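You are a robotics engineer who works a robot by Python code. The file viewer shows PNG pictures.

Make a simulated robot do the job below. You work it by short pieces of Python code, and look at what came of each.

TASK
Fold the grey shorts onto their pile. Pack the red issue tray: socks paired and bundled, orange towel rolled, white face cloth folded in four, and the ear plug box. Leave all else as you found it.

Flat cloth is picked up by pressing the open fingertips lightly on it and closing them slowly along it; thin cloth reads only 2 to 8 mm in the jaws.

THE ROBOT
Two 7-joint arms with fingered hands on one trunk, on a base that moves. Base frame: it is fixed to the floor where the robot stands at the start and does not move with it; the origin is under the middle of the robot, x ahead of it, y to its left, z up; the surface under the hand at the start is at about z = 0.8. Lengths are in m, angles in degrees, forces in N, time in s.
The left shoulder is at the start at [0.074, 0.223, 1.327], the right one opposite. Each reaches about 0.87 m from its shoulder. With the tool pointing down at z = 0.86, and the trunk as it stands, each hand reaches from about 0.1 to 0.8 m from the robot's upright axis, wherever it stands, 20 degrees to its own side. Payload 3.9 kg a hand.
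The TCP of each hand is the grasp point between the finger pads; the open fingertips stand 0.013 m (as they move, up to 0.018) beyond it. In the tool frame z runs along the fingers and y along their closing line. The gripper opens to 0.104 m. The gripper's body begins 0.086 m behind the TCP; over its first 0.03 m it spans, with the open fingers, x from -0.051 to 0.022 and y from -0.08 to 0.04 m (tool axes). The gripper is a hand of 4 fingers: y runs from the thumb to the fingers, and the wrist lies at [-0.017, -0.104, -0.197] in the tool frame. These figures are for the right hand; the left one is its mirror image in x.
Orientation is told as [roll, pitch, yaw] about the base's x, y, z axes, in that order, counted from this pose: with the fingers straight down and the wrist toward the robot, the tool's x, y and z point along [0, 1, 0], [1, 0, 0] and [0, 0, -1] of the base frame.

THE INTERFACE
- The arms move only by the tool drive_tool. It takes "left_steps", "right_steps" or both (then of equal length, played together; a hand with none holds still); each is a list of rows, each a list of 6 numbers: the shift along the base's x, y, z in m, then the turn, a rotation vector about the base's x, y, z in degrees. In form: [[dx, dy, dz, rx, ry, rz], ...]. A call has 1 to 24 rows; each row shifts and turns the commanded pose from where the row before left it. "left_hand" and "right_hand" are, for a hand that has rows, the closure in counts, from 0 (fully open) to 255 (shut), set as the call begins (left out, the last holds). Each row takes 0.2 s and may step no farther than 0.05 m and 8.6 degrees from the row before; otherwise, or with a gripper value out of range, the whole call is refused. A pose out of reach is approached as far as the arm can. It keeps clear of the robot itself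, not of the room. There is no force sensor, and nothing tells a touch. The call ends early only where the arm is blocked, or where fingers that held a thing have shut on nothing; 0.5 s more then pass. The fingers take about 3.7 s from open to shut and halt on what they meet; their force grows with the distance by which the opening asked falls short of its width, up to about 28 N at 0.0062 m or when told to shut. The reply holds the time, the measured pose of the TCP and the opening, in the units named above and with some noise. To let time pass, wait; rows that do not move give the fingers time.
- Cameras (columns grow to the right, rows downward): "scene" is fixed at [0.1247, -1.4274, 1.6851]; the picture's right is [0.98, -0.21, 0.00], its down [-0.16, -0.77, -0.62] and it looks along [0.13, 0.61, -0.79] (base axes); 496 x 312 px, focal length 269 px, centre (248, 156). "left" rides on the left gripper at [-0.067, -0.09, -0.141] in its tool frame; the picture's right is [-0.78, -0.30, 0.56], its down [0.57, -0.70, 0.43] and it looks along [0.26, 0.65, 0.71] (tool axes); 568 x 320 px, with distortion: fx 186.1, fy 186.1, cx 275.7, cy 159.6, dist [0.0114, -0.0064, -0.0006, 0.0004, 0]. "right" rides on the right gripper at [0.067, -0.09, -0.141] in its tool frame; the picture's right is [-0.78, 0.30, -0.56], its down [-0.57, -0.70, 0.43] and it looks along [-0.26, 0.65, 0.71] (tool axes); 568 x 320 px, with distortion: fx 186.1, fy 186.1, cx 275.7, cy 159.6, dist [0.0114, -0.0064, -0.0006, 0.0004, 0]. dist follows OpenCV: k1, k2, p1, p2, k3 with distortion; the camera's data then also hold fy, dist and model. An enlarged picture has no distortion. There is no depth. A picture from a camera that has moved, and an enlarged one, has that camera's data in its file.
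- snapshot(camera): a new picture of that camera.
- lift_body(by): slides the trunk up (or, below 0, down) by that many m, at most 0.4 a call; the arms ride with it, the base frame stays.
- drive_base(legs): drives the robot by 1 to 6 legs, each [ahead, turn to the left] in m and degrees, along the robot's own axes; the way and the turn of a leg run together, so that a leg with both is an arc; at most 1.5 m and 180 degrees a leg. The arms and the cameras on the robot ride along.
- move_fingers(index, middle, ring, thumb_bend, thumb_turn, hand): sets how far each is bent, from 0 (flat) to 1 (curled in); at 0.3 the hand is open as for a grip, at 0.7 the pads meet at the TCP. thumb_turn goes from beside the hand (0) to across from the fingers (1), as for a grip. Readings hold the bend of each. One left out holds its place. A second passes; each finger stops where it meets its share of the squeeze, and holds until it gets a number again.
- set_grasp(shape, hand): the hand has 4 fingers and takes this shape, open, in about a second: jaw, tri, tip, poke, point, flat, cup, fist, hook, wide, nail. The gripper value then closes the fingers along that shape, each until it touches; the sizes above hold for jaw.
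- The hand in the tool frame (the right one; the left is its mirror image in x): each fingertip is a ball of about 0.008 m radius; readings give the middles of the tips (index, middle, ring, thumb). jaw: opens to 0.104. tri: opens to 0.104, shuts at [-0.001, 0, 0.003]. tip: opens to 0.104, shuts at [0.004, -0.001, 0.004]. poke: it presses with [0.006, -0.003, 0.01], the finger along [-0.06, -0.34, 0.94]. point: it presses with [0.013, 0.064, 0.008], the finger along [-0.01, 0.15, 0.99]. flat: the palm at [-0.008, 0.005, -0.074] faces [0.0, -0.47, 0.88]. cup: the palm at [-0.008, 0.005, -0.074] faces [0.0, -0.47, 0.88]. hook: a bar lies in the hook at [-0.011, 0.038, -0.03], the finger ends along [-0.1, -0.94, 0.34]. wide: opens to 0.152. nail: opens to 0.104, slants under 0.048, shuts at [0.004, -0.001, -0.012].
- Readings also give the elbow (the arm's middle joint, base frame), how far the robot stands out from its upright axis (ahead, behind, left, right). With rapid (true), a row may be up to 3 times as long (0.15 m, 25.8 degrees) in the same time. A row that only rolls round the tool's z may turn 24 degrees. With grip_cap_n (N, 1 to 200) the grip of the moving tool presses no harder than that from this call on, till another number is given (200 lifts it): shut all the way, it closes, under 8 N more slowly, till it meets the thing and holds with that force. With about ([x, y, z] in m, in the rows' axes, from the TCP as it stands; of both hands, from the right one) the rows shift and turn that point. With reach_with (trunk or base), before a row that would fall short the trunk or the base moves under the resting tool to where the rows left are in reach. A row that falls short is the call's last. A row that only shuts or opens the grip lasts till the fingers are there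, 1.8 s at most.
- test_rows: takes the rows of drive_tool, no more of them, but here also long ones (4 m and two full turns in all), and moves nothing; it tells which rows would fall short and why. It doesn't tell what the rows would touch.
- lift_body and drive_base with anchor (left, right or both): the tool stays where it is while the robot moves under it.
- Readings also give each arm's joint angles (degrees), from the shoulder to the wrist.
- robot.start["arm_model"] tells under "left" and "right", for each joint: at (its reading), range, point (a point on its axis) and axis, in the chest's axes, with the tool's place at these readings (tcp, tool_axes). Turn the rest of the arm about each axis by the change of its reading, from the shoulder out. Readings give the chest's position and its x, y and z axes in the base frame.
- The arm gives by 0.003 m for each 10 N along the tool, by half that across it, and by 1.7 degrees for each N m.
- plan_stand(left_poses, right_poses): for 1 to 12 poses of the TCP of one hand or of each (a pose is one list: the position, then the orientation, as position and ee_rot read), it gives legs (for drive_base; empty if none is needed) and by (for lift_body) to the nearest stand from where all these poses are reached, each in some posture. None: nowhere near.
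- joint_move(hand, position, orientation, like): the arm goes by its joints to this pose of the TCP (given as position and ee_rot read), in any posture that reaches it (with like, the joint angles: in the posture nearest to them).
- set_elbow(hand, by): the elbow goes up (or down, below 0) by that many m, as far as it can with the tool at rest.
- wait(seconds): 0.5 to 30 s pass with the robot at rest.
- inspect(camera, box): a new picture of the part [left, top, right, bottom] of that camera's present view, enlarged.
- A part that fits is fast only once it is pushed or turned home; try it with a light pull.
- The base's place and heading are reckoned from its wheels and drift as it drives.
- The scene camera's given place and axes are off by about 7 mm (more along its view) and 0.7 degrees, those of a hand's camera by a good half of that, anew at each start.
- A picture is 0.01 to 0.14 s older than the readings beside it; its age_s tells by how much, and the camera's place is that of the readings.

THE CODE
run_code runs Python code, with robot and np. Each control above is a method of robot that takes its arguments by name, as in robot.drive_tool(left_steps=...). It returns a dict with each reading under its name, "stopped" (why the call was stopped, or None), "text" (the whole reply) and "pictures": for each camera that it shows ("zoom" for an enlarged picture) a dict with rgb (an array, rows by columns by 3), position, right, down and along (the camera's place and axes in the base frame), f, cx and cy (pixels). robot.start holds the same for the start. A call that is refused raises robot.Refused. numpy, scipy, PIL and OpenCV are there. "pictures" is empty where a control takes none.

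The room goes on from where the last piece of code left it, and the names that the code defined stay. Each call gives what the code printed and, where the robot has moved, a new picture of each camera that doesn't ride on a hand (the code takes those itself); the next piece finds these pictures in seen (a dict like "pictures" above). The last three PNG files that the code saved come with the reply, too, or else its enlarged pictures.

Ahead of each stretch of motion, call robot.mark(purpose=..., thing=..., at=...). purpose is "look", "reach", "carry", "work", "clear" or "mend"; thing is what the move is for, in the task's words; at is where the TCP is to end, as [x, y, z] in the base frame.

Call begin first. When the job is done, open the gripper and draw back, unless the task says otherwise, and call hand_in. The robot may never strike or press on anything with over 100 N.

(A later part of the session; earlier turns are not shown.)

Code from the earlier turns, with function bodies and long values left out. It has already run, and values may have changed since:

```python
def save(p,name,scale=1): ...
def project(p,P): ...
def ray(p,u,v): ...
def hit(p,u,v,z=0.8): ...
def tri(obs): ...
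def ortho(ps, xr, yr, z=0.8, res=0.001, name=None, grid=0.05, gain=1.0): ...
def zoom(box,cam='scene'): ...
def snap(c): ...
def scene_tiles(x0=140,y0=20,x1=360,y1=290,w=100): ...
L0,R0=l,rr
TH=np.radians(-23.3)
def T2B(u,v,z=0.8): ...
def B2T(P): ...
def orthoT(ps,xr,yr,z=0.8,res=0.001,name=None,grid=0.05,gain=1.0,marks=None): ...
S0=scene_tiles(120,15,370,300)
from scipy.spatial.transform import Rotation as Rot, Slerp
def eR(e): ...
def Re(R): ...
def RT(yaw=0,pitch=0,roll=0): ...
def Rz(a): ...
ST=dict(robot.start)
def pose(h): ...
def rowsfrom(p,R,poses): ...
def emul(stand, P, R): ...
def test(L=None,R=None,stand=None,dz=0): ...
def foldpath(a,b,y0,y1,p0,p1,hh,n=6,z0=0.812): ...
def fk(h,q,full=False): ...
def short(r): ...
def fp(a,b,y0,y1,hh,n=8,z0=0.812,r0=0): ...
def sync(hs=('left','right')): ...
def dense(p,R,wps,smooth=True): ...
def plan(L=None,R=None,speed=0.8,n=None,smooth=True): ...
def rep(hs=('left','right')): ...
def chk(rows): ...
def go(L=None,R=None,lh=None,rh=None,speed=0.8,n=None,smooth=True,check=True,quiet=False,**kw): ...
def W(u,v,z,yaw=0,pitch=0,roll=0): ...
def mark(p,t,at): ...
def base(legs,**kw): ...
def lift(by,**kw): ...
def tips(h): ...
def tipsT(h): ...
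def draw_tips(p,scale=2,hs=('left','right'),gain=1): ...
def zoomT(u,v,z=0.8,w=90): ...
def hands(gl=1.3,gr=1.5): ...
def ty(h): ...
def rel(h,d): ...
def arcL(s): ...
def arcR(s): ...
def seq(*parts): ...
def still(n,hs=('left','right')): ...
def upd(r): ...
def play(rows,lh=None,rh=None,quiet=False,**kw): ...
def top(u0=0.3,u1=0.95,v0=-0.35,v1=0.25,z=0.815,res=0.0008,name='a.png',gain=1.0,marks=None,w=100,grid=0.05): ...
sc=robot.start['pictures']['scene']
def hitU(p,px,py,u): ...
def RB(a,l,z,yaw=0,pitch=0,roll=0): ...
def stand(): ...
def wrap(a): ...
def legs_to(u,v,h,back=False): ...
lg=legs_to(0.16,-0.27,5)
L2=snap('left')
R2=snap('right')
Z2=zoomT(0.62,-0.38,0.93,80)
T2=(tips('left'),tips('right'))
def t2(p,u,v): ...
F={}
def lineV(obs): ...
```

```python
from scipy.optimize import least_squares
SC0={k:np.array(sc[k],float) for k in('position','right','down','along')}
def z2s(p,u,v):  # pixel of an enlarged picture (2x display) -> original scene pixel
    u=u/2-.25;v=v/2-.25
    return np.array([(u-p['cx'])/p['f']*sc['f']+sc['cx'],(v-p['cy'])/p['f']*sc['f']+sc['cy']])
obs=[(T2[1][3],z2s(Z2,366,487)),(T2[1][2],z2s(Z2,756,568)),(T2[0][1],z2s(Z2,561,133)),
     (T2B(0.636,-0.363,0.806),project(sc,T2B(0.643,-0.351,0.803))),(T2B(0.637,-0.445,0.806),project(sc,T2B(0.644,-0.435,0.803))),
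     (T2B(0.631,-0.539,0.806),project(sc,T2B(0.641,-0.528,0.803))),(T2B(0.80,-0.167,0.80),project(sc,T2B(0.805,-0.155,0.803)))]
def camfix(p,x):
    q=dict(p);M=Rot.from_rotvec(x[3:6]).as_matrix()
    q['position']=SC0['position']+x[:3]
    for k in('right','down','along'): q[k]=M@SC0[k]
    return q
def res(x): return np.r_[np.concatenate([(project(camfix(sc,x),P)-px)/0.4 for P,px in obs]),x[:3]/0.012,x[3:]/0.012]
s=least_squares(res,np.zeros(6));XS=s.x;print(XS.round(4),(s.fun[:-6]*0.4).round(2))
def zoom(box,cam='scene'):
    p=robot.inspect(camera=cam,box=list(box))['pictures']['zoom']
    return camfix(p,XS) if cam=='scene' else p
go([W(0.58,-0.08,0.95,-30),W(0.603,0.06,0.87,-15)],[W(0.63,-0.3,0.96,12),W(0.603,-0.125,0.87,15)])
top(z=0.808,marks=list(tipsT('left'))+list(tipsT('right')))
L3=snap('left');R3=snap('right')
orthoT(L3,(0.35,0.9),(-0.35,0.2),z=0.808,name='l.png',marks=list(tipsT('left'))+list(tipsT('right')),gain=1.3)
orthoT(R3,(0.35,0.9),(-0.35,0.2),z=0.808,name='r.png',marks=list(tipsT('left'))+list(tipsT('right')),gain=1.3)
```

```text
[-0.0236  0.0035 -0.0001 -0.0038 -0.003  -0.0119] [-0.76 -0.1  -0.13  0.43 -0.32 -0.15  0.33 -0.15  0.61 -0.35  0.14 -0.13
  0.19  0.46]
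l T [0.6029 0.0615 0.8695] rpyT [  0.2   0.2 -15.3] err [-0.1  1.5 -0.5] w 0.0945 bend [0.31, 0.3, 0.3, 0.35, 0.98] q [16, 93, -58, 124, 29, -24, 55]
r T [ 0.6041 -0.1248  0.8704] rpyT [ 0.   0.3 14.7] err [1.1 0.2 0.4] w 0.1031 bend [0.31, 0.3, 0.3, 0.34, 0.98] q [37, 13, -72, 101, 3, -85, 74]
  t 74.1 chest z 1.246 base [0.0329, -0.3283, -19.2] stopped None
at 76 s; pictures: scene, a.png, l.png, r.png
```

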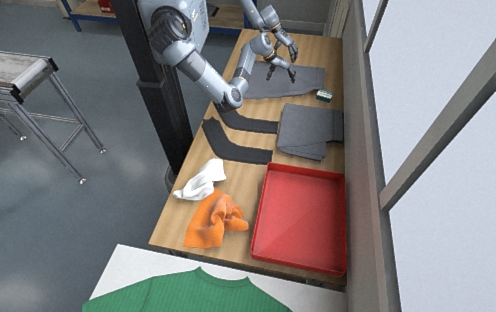

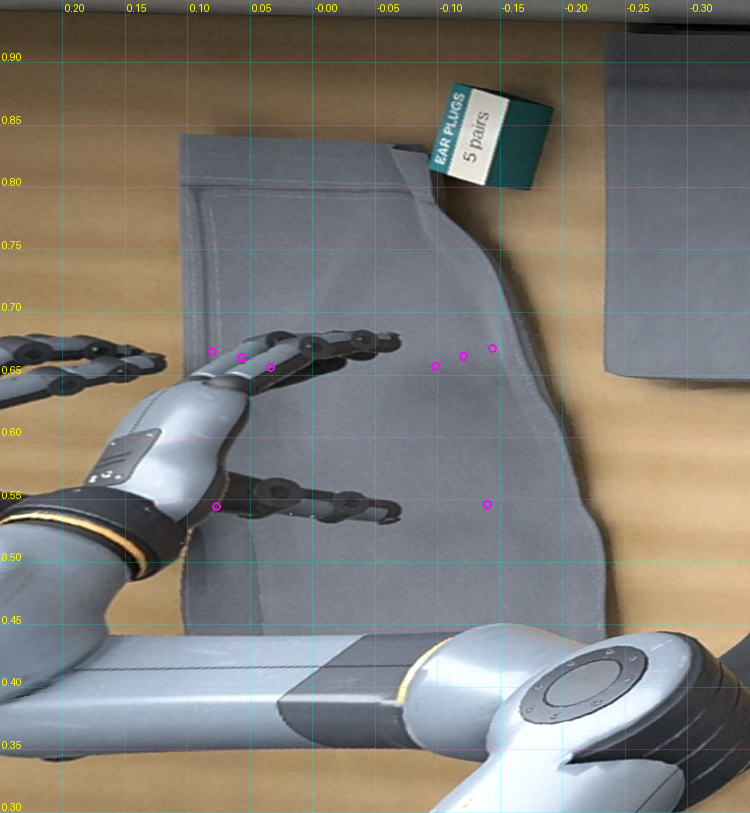

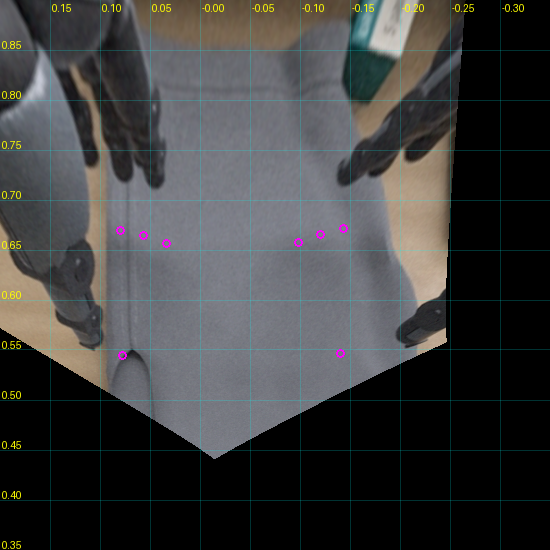

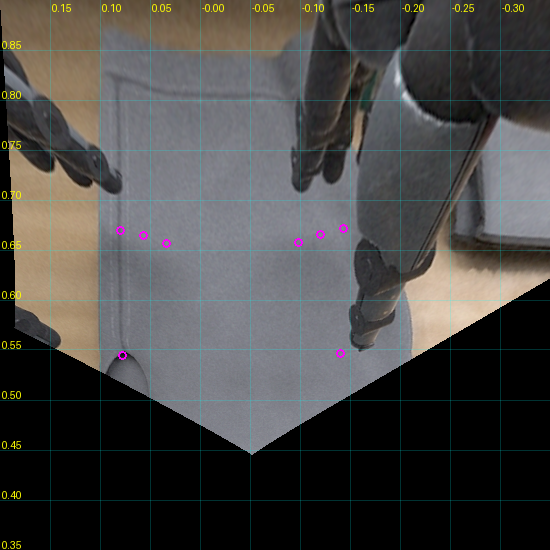

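```python
go([W(0.608,0.045,0.83,-8)],[W(0.608,-0.125,0.828,12)],speed=0.5,quiet=True)
go([W(0.608,0.045,0.815,-8)],[W(0.608,-0.125,0.812,12)],n=3,check=False)
hands()
```

```text
l T [0.6085 0.0468 0.8176] rpyT [ 0.3 -0.6 -7.8] err [0.5 1.8 2.6] w 0.0945 bend [0.31, 0.3, 0.3, 0.35, 0.98] q [12, 81, -57, 117, 14, -31, 67]
r T [ 0.6088 -0.124   0.8164] rpyT [ 0.  -0.7 11.9] err [0.8 1.  4.4] w 0.1031 bend [0.31, 0.3, 0.3, 0.34, 0.98] q [35, 11, -76, 92, -1, -79, 80]
  t 79.9 chest z 1.2463 base [0.0329, -0.3283, -19.2] stopped None
at 80 s; pictures: scene, h.png
```

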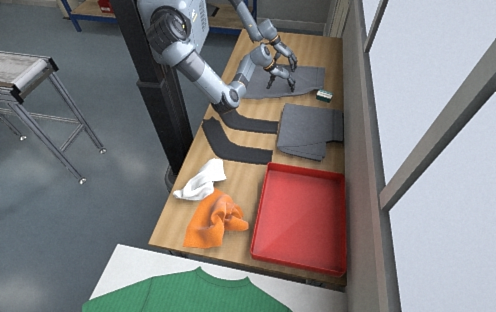

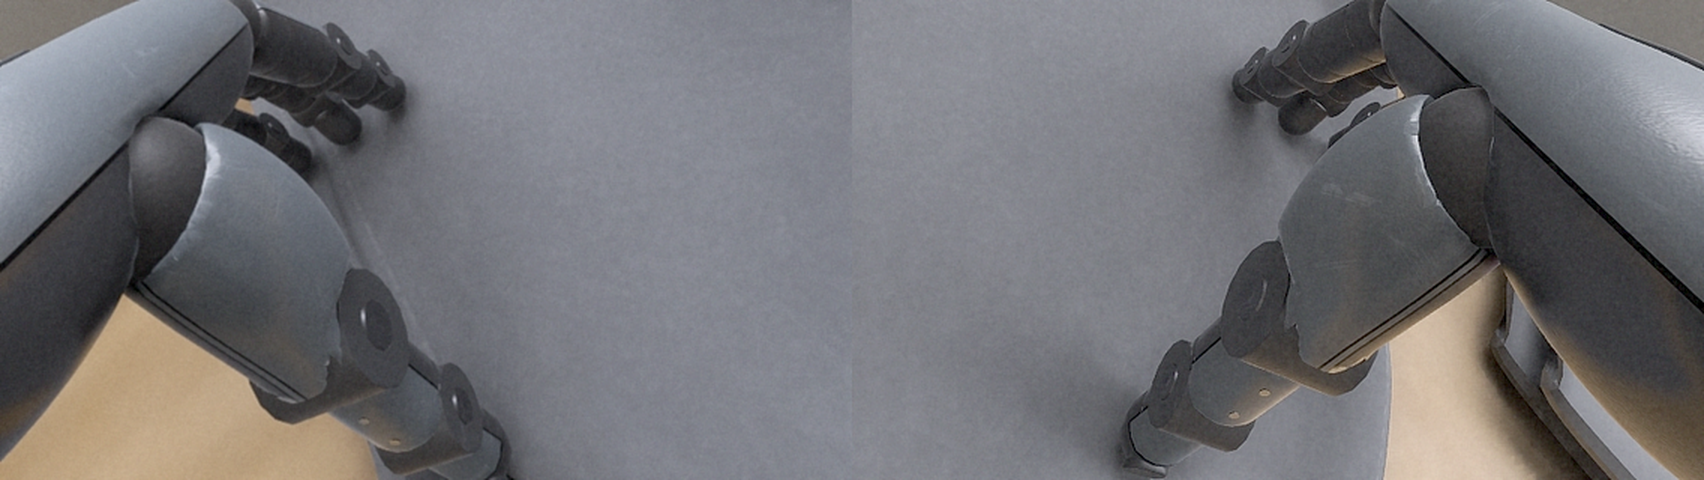

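```python
mark('work','grey shorts',W(0.608,0.045,0.817))
go([W(0.608,0.045,0.8155,-8)],[W(0.608,-0.125,0.8135,12)],n=18,lh=255,rh=255,check=False)
hands()
save(zoomT(0.6,-0.1,0.82,100),'a.png',2)
save(snap('left'),'l.png',2)
```

```text
l T [0.6086 0.0437 0.82  ] rpyT [-0.2 -0.5 -8.3] err [ 0.6 -1.3  4.5] w 0.0 bend [0.7, 0.69, 0.71, 0.67, 1.0] q [12, 81, -58, 118, 15, -30, 66]
r T [ 0.6088 -0.1223  0.8192] rpyT [ 0.3 -0.4 12. ] err [0.8 2.7 5.7] w 0.0 bend [0.7, 0.71, 0.71, 0.61, 1.0] q [36, 11, -76, 92, 0, -79, 80]
  t 88.8 chest z 1.2462 base [0.0329, -0.3283, -19.2] stopped None
at 89 s; pictures: scene, h.png, a.png, l.png
```

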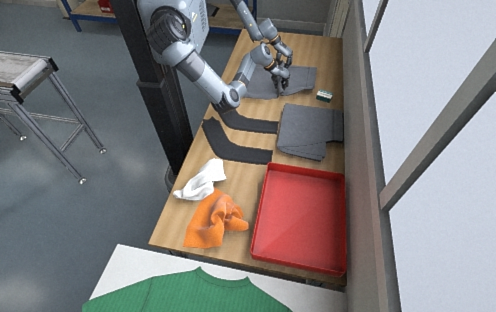

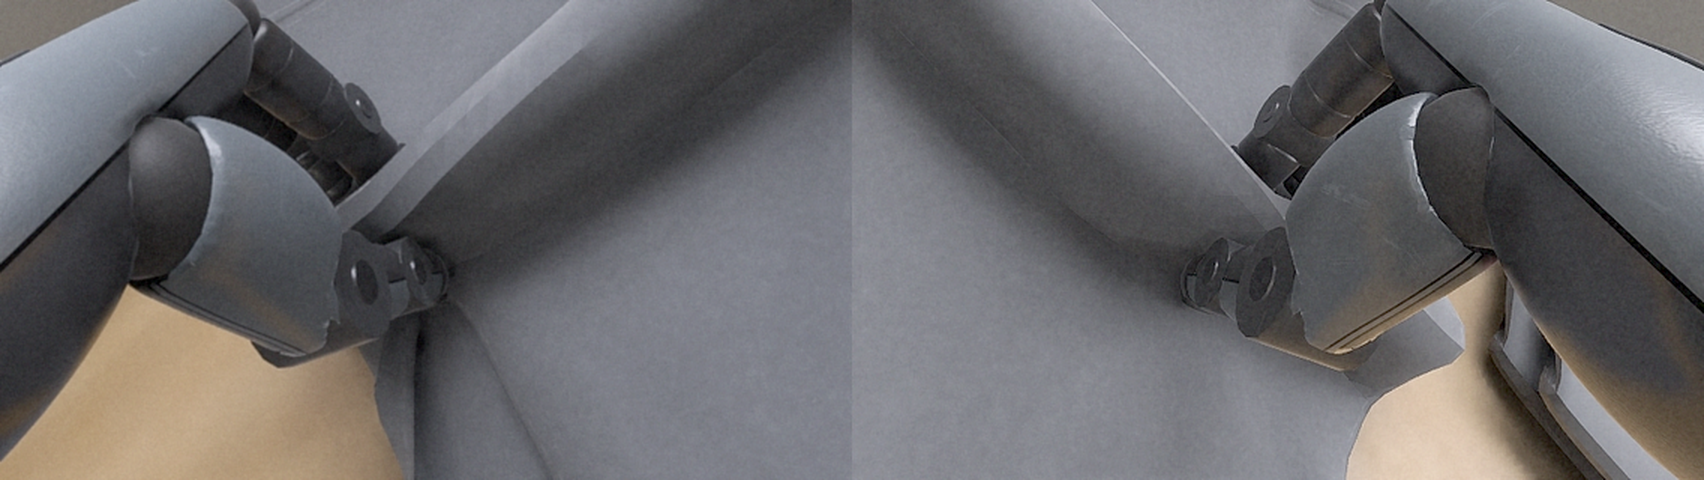

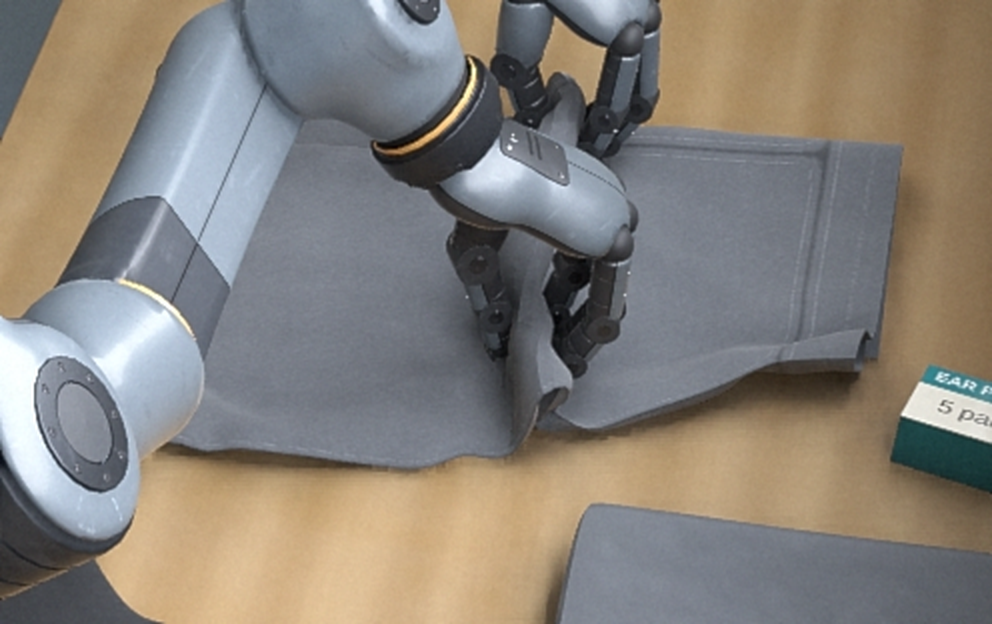

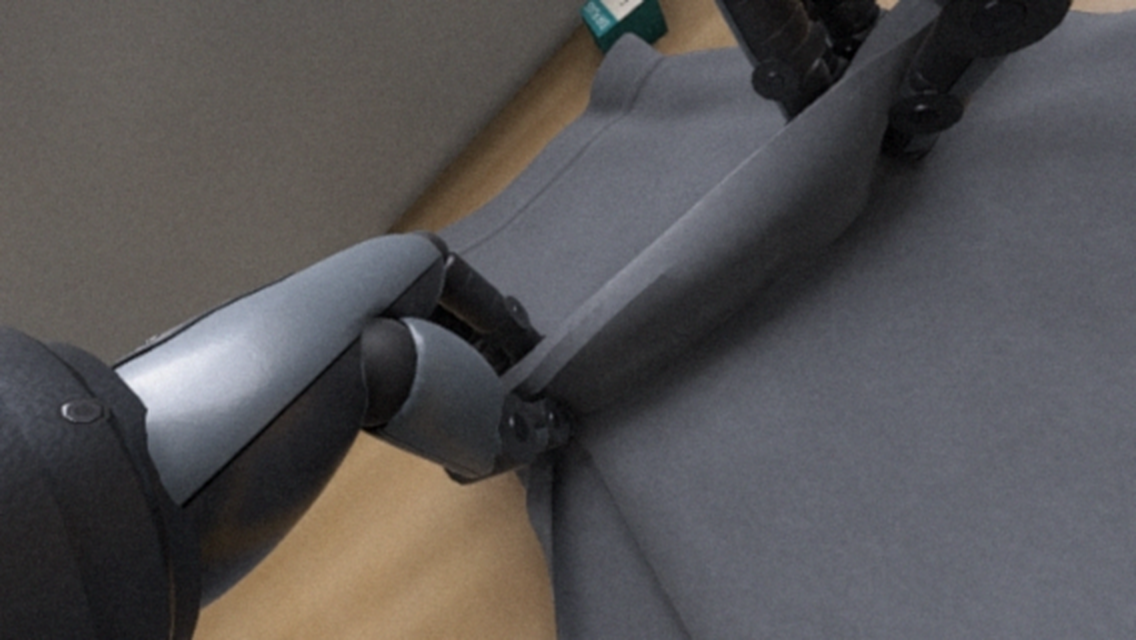

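```python
mark('carry','grey shorts',W(0.66,-0.305,0.85))
go([W(0.608,0.045,0.90,-8),W(0.62,0.045,1.07,-8,-10)],[W(0.608,-0.125,0.90,12),W(0.62,-0.125,1.07,12,-10)],speed=0.4)
save(zoomT(0.6,-0.1,0.95,130),'a.png',2)
save(snap('left'),'l.png',2);save(snap('right'),'r.png',2)
```

```text
l T [0.6203 0.0446 1.0684] rpyT [ -0.3 -10.   -8.2] err [ 0.3 -0.4 -1.6] w 0.0 bend [0.69, 0.7, 0.71, 0.67, 1.0] q [23, 125, -45, 142, 37, -18, 77]
r T [ 0.6212 -0.1241  1.0695] rpyT [ 0.2 -9.8 11.8] err [ 1.2  0.9 -0.5] w 0.0 bend [0.7, 0.71, 0.71, 0.61, 1.0] q [54, 12, -62, 115, 10, -106, 74]
  t 91.9 chest z 1.2455 base [0.0329, -0.3283, -19.2] stopped None
at 93 s; pictures: scene, a.png, l.png, r.png
```

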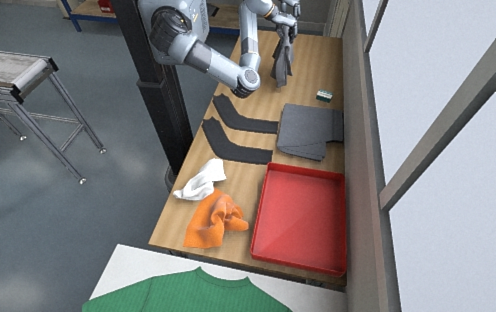

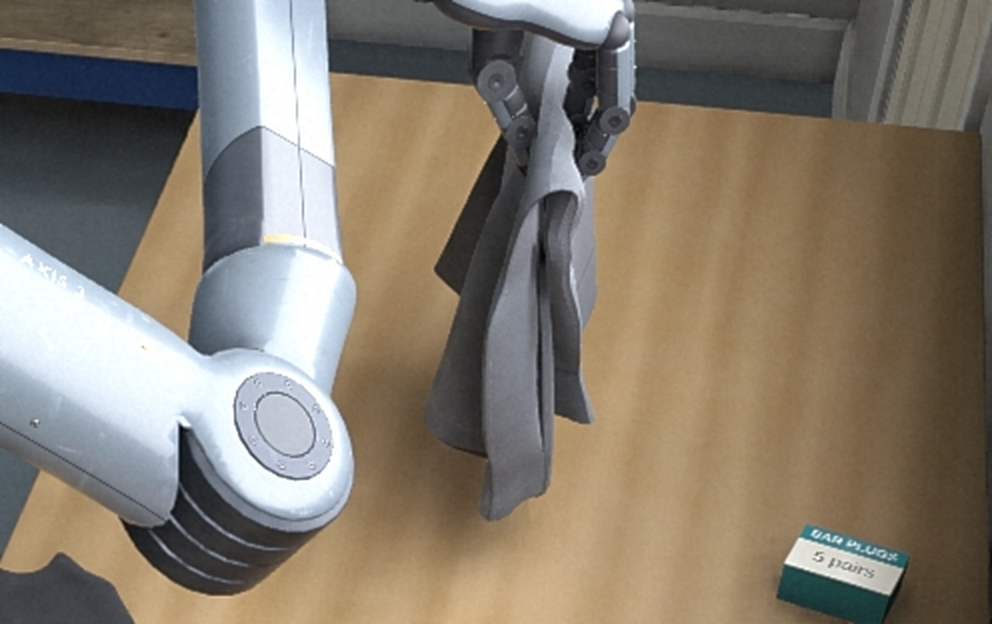

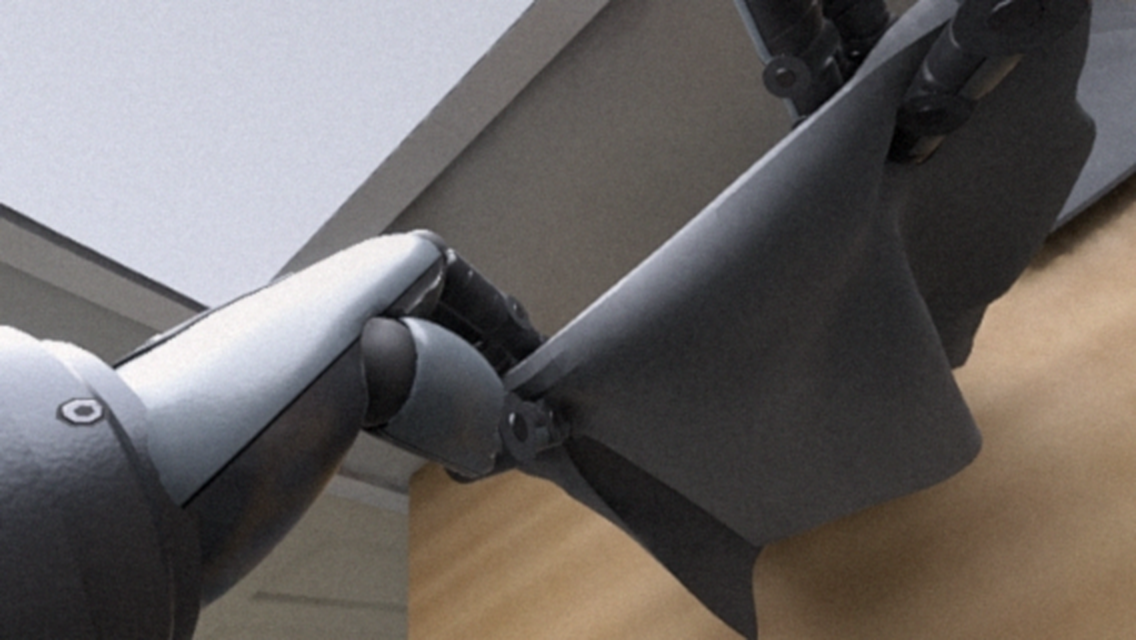

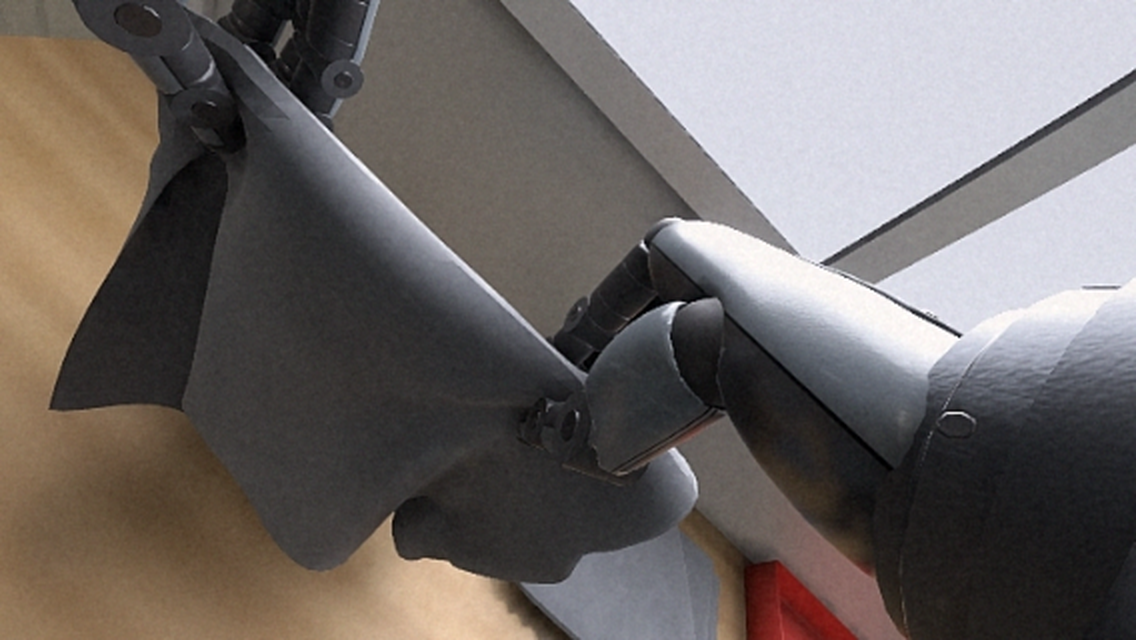

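```python
Lw=[W(0.70,-0.17,1.09,-8,-22),W(0.875,-0.302,1.085,-6,-35),W(0.878,-0.302,1.045,-6,-35)]
Rw=[W(0.70,-0.342,1.09,10,-22),W(0.875,-0.477,1.088,6,-35,-8),W(0.878,-0.477,1.05,6,-35,-8)]
print((RT(0,0,-8)@np.array([-0.035,0,0]))[2])
Lw2=[W(0.83,-0.302,0.995,-6,-38),W(0.76,-0.302,0.92,-6,-42),W(0.715,-0.302,0.865,-6,-45)]
Rw2=[W(0.83,-0.477,0.995,6,-38,-6),W(0.76,-0.477,0.92,6,-42,-3),W(0.715,-0.477,0.865,6,-45)]
print(chk(plan(Lw+Lw2,Rw+Rw2)))
go(Lw,Rw,speed=0.55)
save(zoomT(0.8,-0.4,0.92,130),'a.png',2)
save(snap('left'),'l.png',2);save(snap('right'),'r.png',2)
```

```text
0.00487105853360229

l T [ 0.8773 -0.3051  1.0421] rpyT [ -0.4 -34.4  -6.2] err [-0.7 -3.1 -2.9] w 0.0 bend [0.69, 0.7, 0.71, 0.68, 1.0] q [54, 21, -60, 82, -10, -55, 76]
r T [ 0.8792 -0.4747  1.0503] rpyT [ -7.8 -34.9   6.1] err [1.2 2.3 0.3] w 0.0 bend [0.7, 0.71, 0.71, 0.62, 1.0] q [28, 50, -36, 104, -6, -50, 62]
  t 100.1 chest z 1.2463 base [0.0329, -0.3283, -19.2] stopped None
at 101 s; pictures: scene, a.png, l.png, r.png
```

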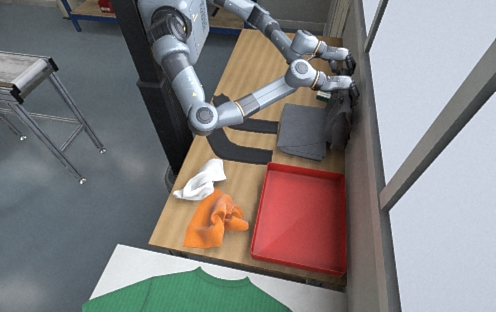

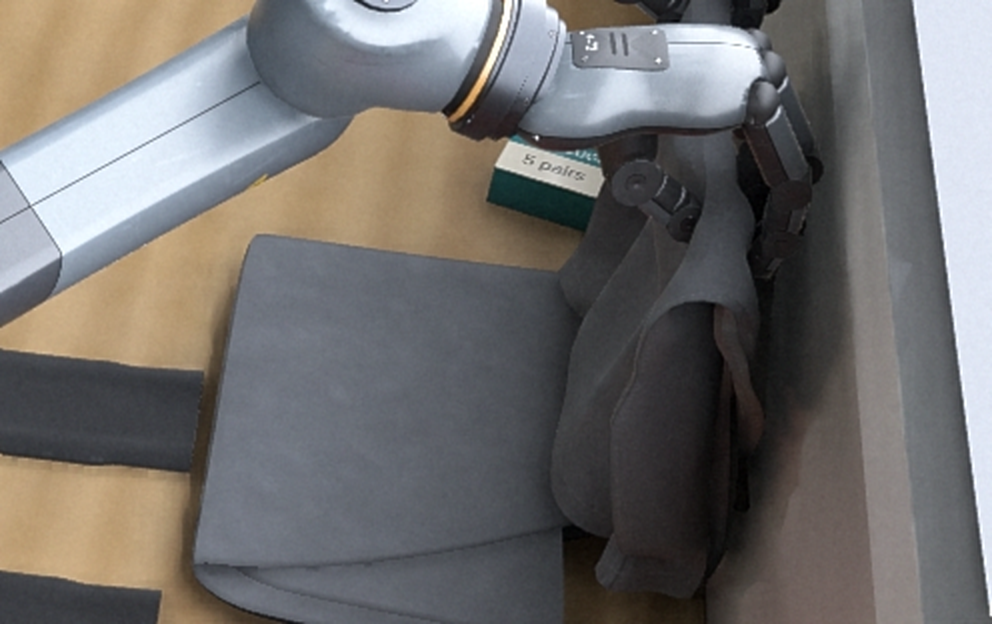

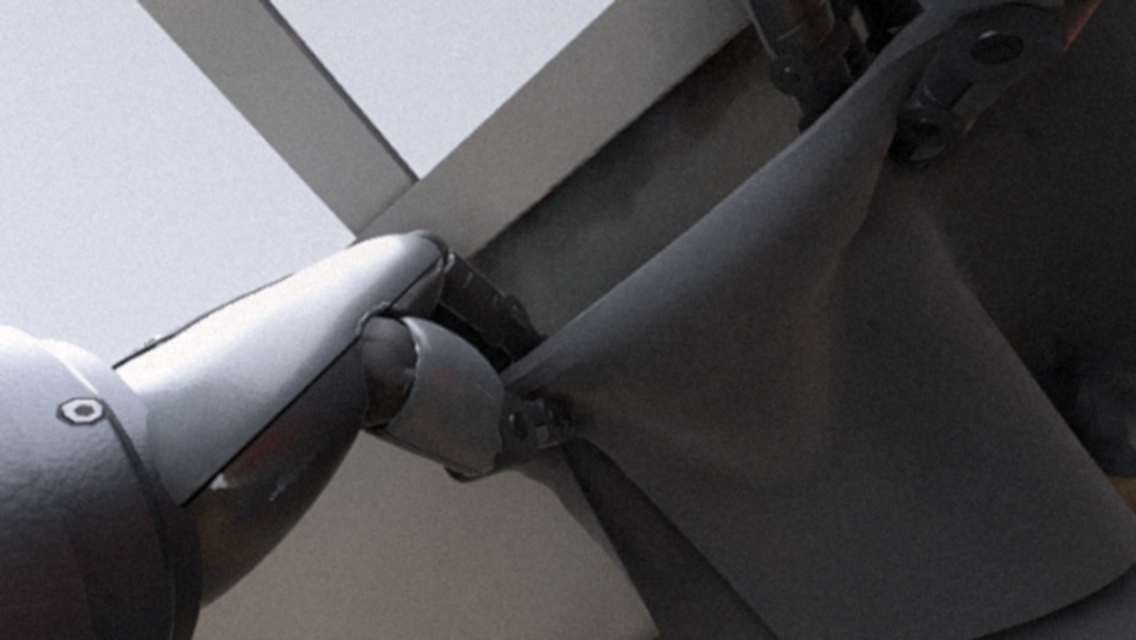

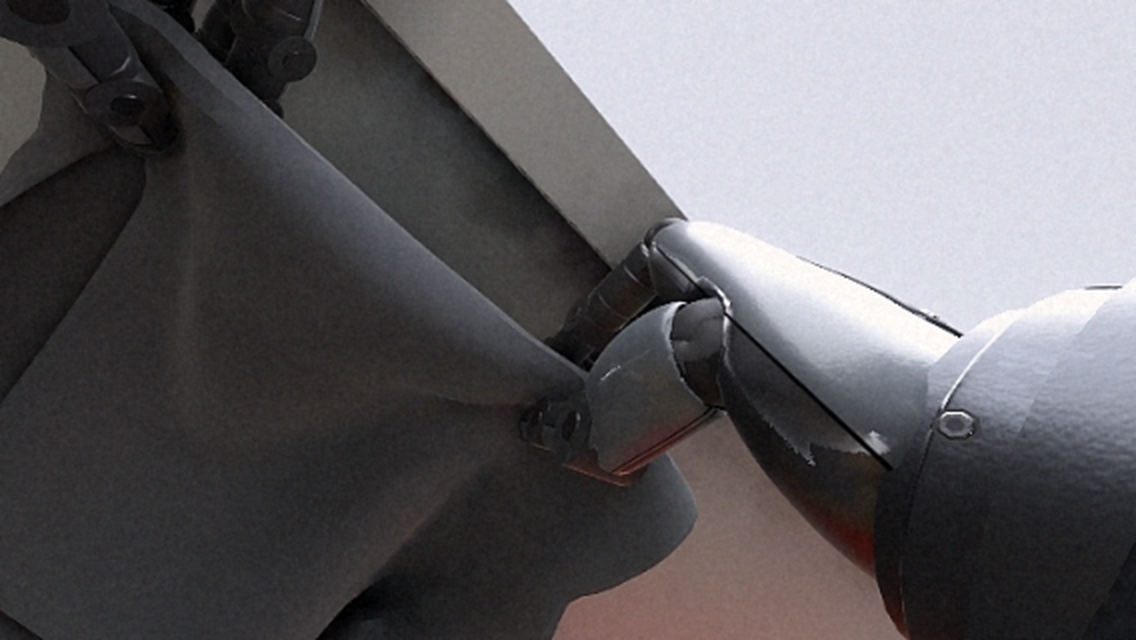

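```python
Lw2=[W(0.835,-0.306,1.015,-6,-37),W(0.78,-0.306,0.965,-6,-40),W(0.74,-0.306,0.912,-6,-43)]
Rw2=[W(0.835,-0.474,1.018,6,-37,-8),W(0.78,-0.474,0.966,6,-40,-6),W(0.74,-0.474,0.912,6,-43,-4)]
go(Lw2,Rw2,speed=0.35)
save(zoomT(0.78,-0.4,0.88,120),'a.png',2)
save(snap('left'),'l.png',2);save(snap('right'),'r.png',2)
print(ST['left_elbow'],ST['right_elbow'])
```

```text
l T [ 0.74   -0.3051  0.9114] rpyT [  0.3 -42.7  -6.2] err [ 0.   0.9 -0.6] w 0.0 bend [0.69, 0.7, 0.71, 0.68, 1.0] q [32, 25, -73, 91, -47, -60, 99]
r T [ 0.7407 -0.4737  0.9138] rpyT [ -3.9 -42.8   5.8] err [0.7 0.3 1.8] w 0.0 bend [0.7, 0.71, 0.71, 0.62, 1.0] q [-6, 44, -31, 107, -57, -34, 95]
  t 104.5 chest z 1.2465 base [0.0329, -0.3283, -19.2] stopped None
[0.3608, -0.1152, 1.024] [-0.0439, -0.734, 1.0261]
at 105 s; pictures: scene, a.png, l.png, r.png
```

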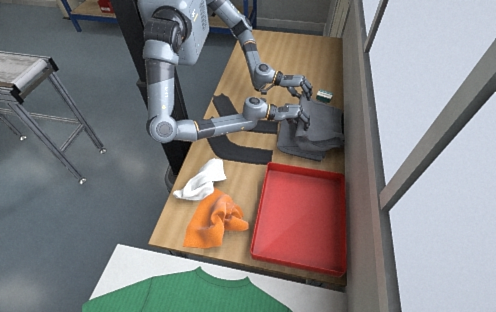

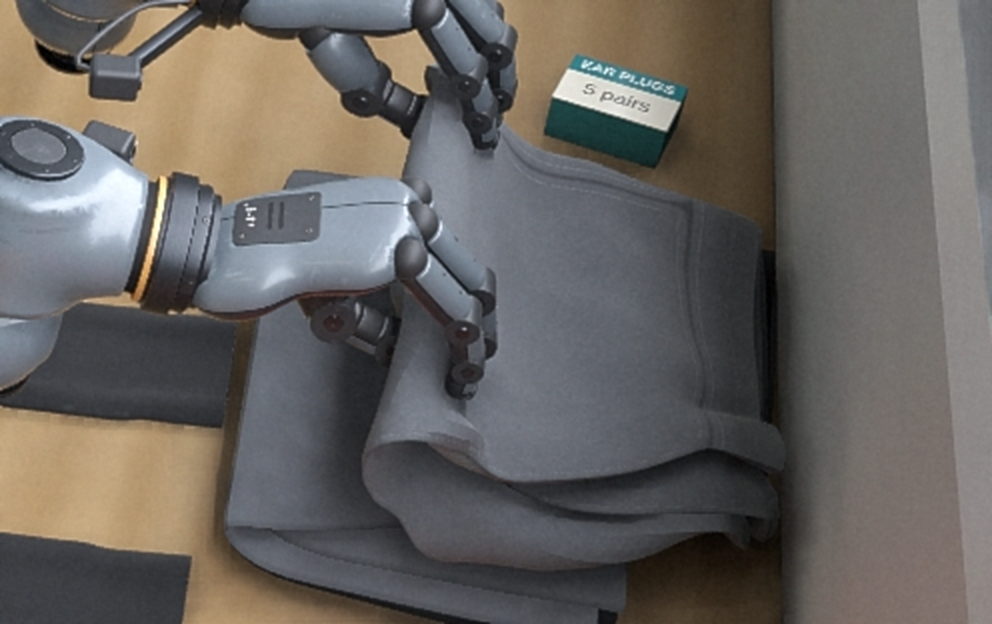

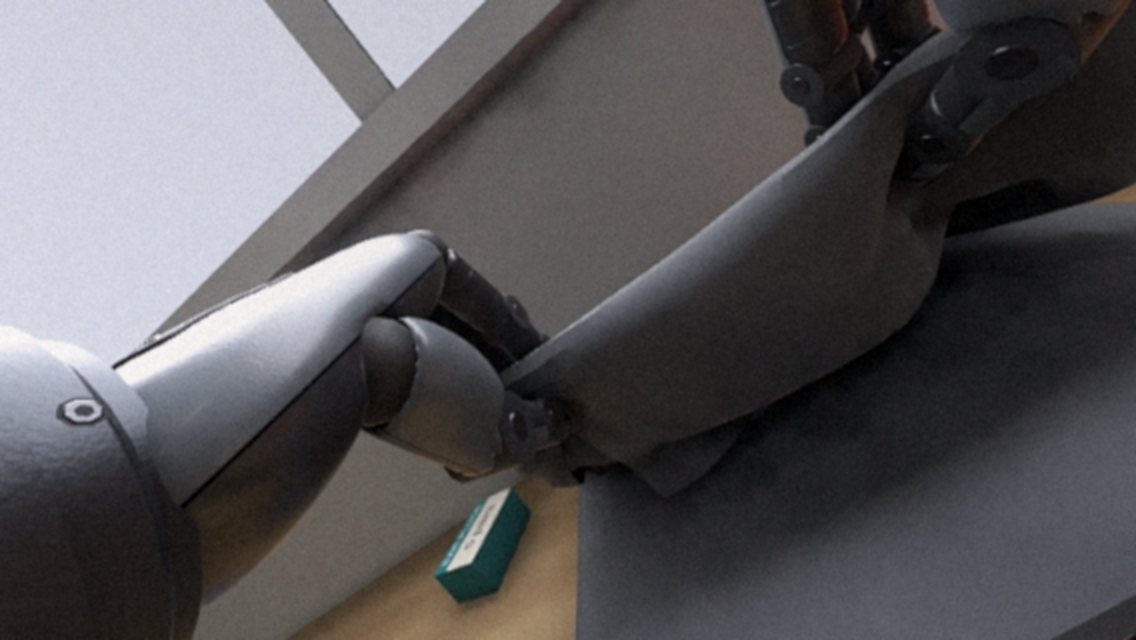

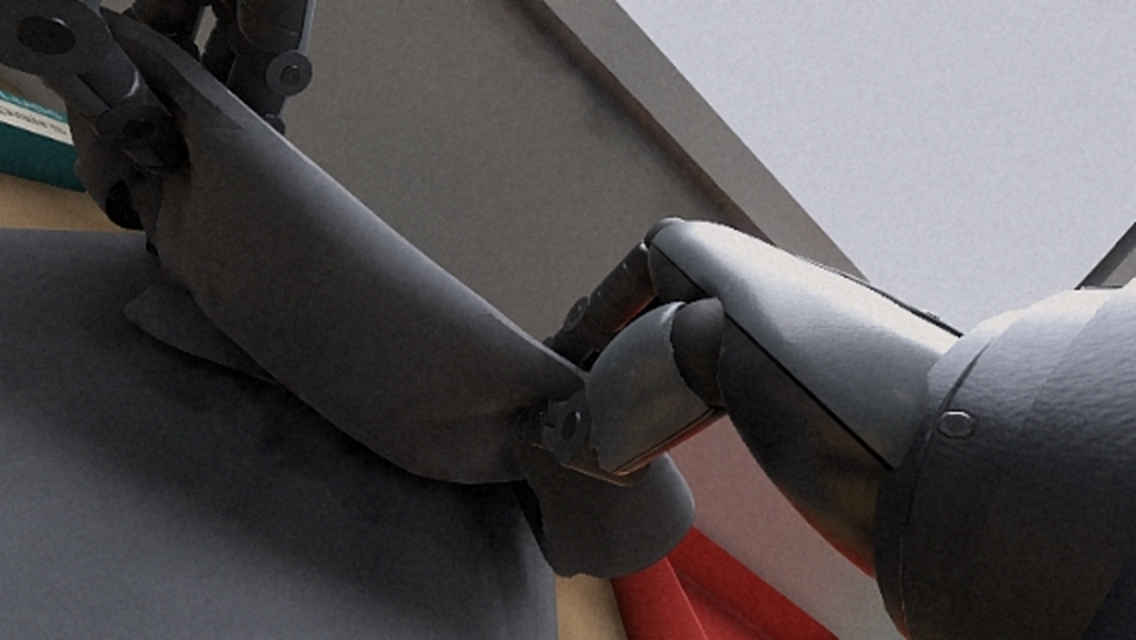

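```python
go([W(0.715,-0.306,0.882,-6,-45),W(0.70,-0.306,0.862,-6,-45)],[W(0.715,-0.474,0.882,6,-45,-2),W(0.70,-0.474,0.862,6,-45,0)],speed=0.3)
save(zoomT(0.78,-0.4,0.86,110),'a.png',2)
save(snap('left'),'l.png',2);save(snap('right'),'r.png',2)
```

```text
l T [ 0.7003 -0.3056  0.862 ] rpyT [ -0.4 -44.9  -5.9] err [0.3 0.4 0. ] w 0.0 bend [0.69, 0.7, 0.71, 0.68, 1.0] q [28, 25, -77, 87, -58, -61, 109]
r T [ 0.7011 -0.4743  0.8637] rpyT [  0.2 -45.1   5.7] err [ 1.1 -0.3  1.7] w 0.0 bend [0.7, 0.71, 0.71, 0.62, 1.0] q [-13, 43, -29, 101, -84, -28, 122]
  t 106.0 chest z 1.2465 base [0.0329, -0.3283, -19.2] stopped None
at 107 s; pictures: scene, a.png, l.png, r.png
```

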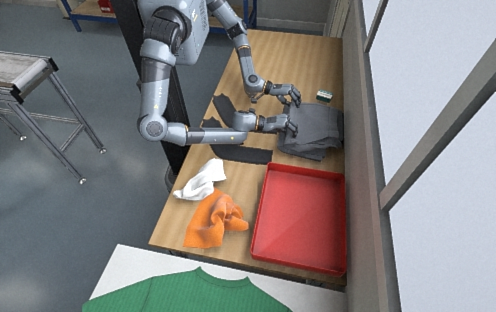

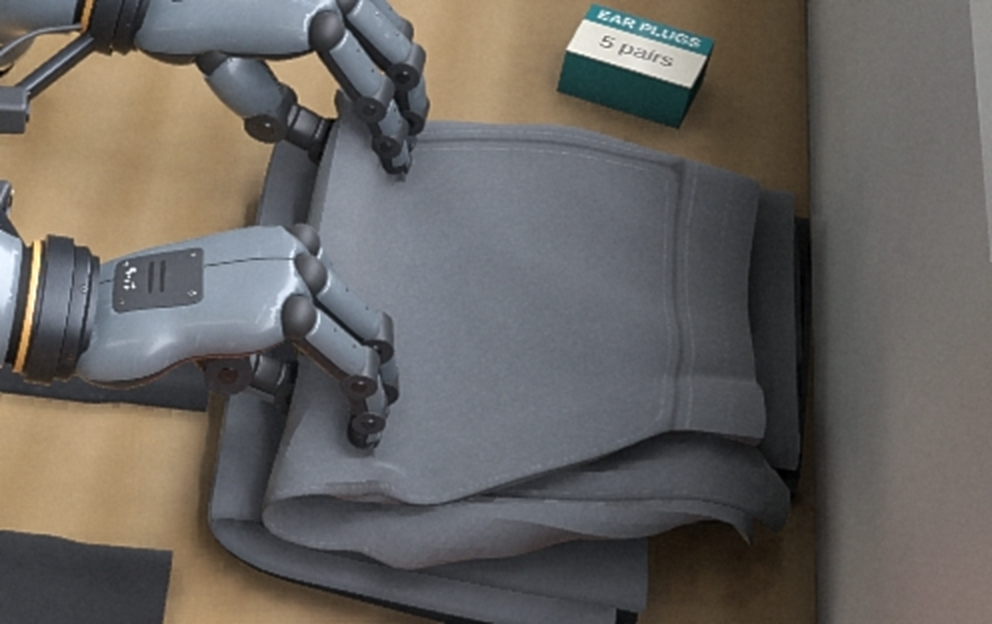

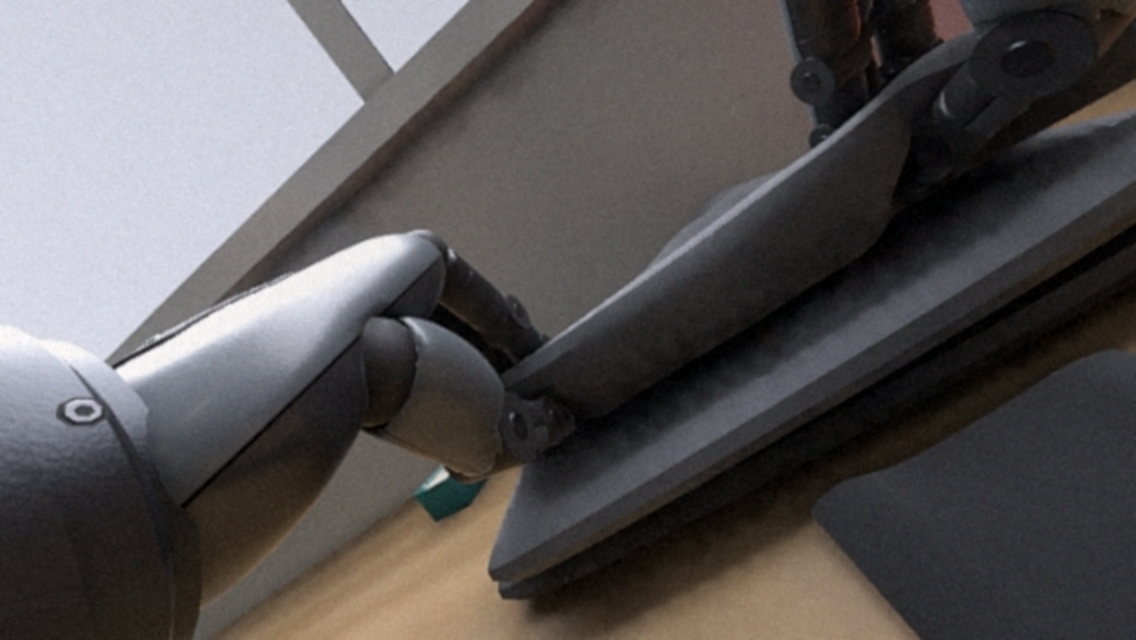

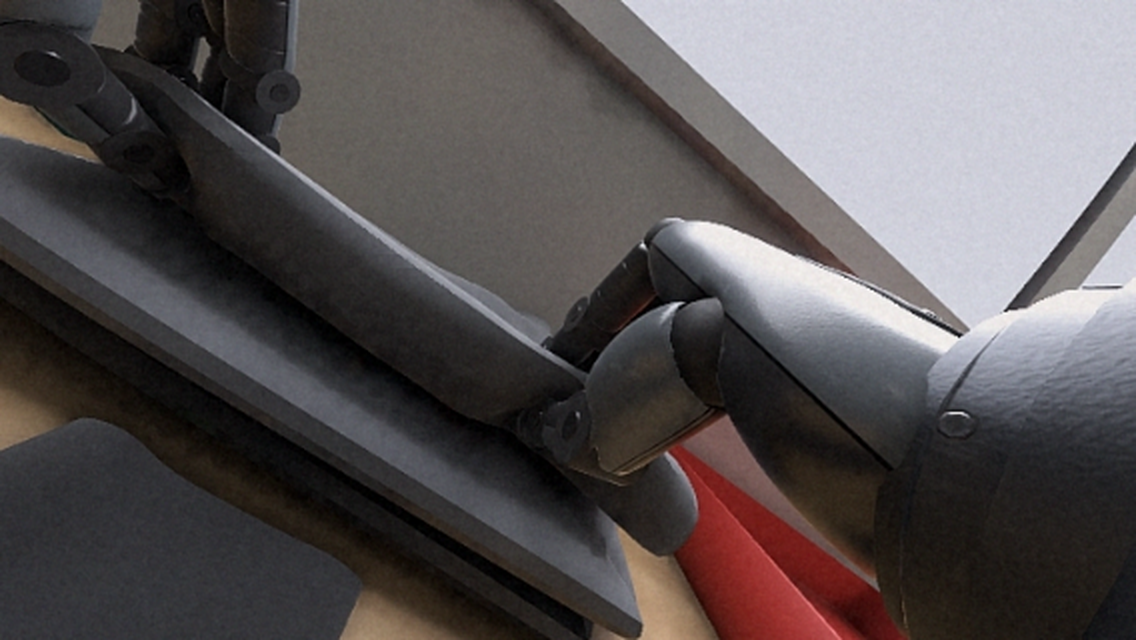

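```python
mark('clear','grey shorts',W(0.6,-0.306,0.94))
go([W(0.694,-0.306,0.872,-6,-45)],[W(0.694,-0.474,0.872,6,-45)],n=9,lh=110,rh=110,check=False,quiet=True)
go([W(0.645,-0.306,0.905,-6,-42),W(0.56,-0.28,0.95,-10,-20)],[W(0.645,-0.474,0.905,6,-42),W(0.56,-0.50,0.95,6,-20)],speed=0.5)
save(zoomT(0.78,-0.4,0.86,100),'a.png',2)
L4=snap('left');R4=snap('right')
save(L4,'l.png',2);save(R4,'r.png',2)
```

```text
WOULD FALL SHORT right: row 8 (row 8: joint 4 at its end (1 is at the shoulder); short by 0.009 m and 2.0 degrees; another posture of the arm reaches the last pose; with reach_with the robot looks for a place from which the rows are in reach)
Traceback (most recent call last):
  File "code37", line 4, in <module>
    go([W(0.645,-0.306,0.905,-6,-42),W(0.56,-0.28,0.95,-10,-20)],[W(0.645,-0.474,0.905,6,-42),W(0.56,-0.50,0.95,6,-20)],speed=0.5)
    ~~^^^^^^^^^^^^^^^^^^^^^^^^^^^^^^^^^^^^^^^^^^^^^^^^^^^^^^^^^^^^^^^^^^^^^^^^^^^^^^^^^^^^^^^^^^^^^^^^^^^^^^^^^^^^^^^^^^^^^^^^^^^^
  File "code10", line 69, in go
    if c: print('WOULD FALL SHORT',c); raise RuntimeError('short')
                                       ^^^^^^^^^^^^^^^^^^^^^^^^^^^
RuntimeError: short
at 110 s; pictures: scene
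```

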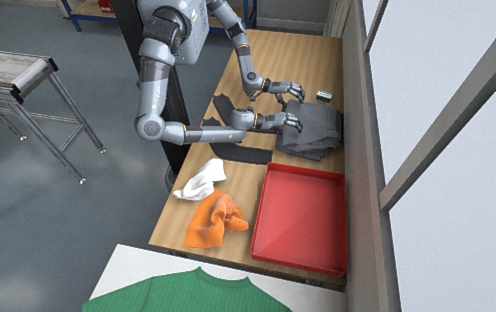

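```python
go([W(0.645,-0.306,0.905,-6,-42),W(0.60,-0.30,0.915,-8,-25)],[W(0.645,-0.474,0.905,6,-42),W(0.60,-0.49,0.915,6,-25)],speed=0.5)
lift(0.08)
save(zoomT(0.78,-0.4,0.86,100),'a.png',2)
L4=snap('left');R4=snap('right')
save(L4,'l.png',2);save(R4,'r.png',2)
```

```text
l T [ 0.6004 -0.2986  0.9147] rpyT [  0.  -25.2  -8.1] err [ 0.4  1.4 -0.3] w 0.059 bend [0.47, 0.47, 0.47, 0.48, 1.0] q [22, 31, -76, 119, -32, -75, 80]
r T [ 0.6005 -0.4898  0.9152] rpyT [ -0.1 -24.8   6.1] err [0.5 0.2 0.2] w 0.0588 bend [0.47, 0.47, 0.47, 0.48, 1.0] q [-27, 65, -29, 135, -34, -42, 85]
  t 111.8 chest z 1.246 base [0.0329, -0.3283, -19.2] stopped None
l T [ 0.6005 -0.2993  0.9938] rpyT [  0.1 -25.2  -8.1] err [0. 0. 0.] w 0.059 bend [0.47, 0.47, 0.47, 0.48, 1.0] q [22, 31, -76, 119, -32, -75, 80]
r T [ 0.6013 -0.4895  0.9945] rpyT [ -0.1 -24.9   6.1] err [0. 0. 0.] w 0.0588 bend [0.47, 0.47, 0.47, 0.48, 1.0] q [-26, 64, -29, 135, -34, -42, 85]
  t 113.3 chest z 1.3261 base [0.0329, -0.3283, -19.2] stopped None
at 113 s; pictures: scene, a.png, l.png, r.png
```

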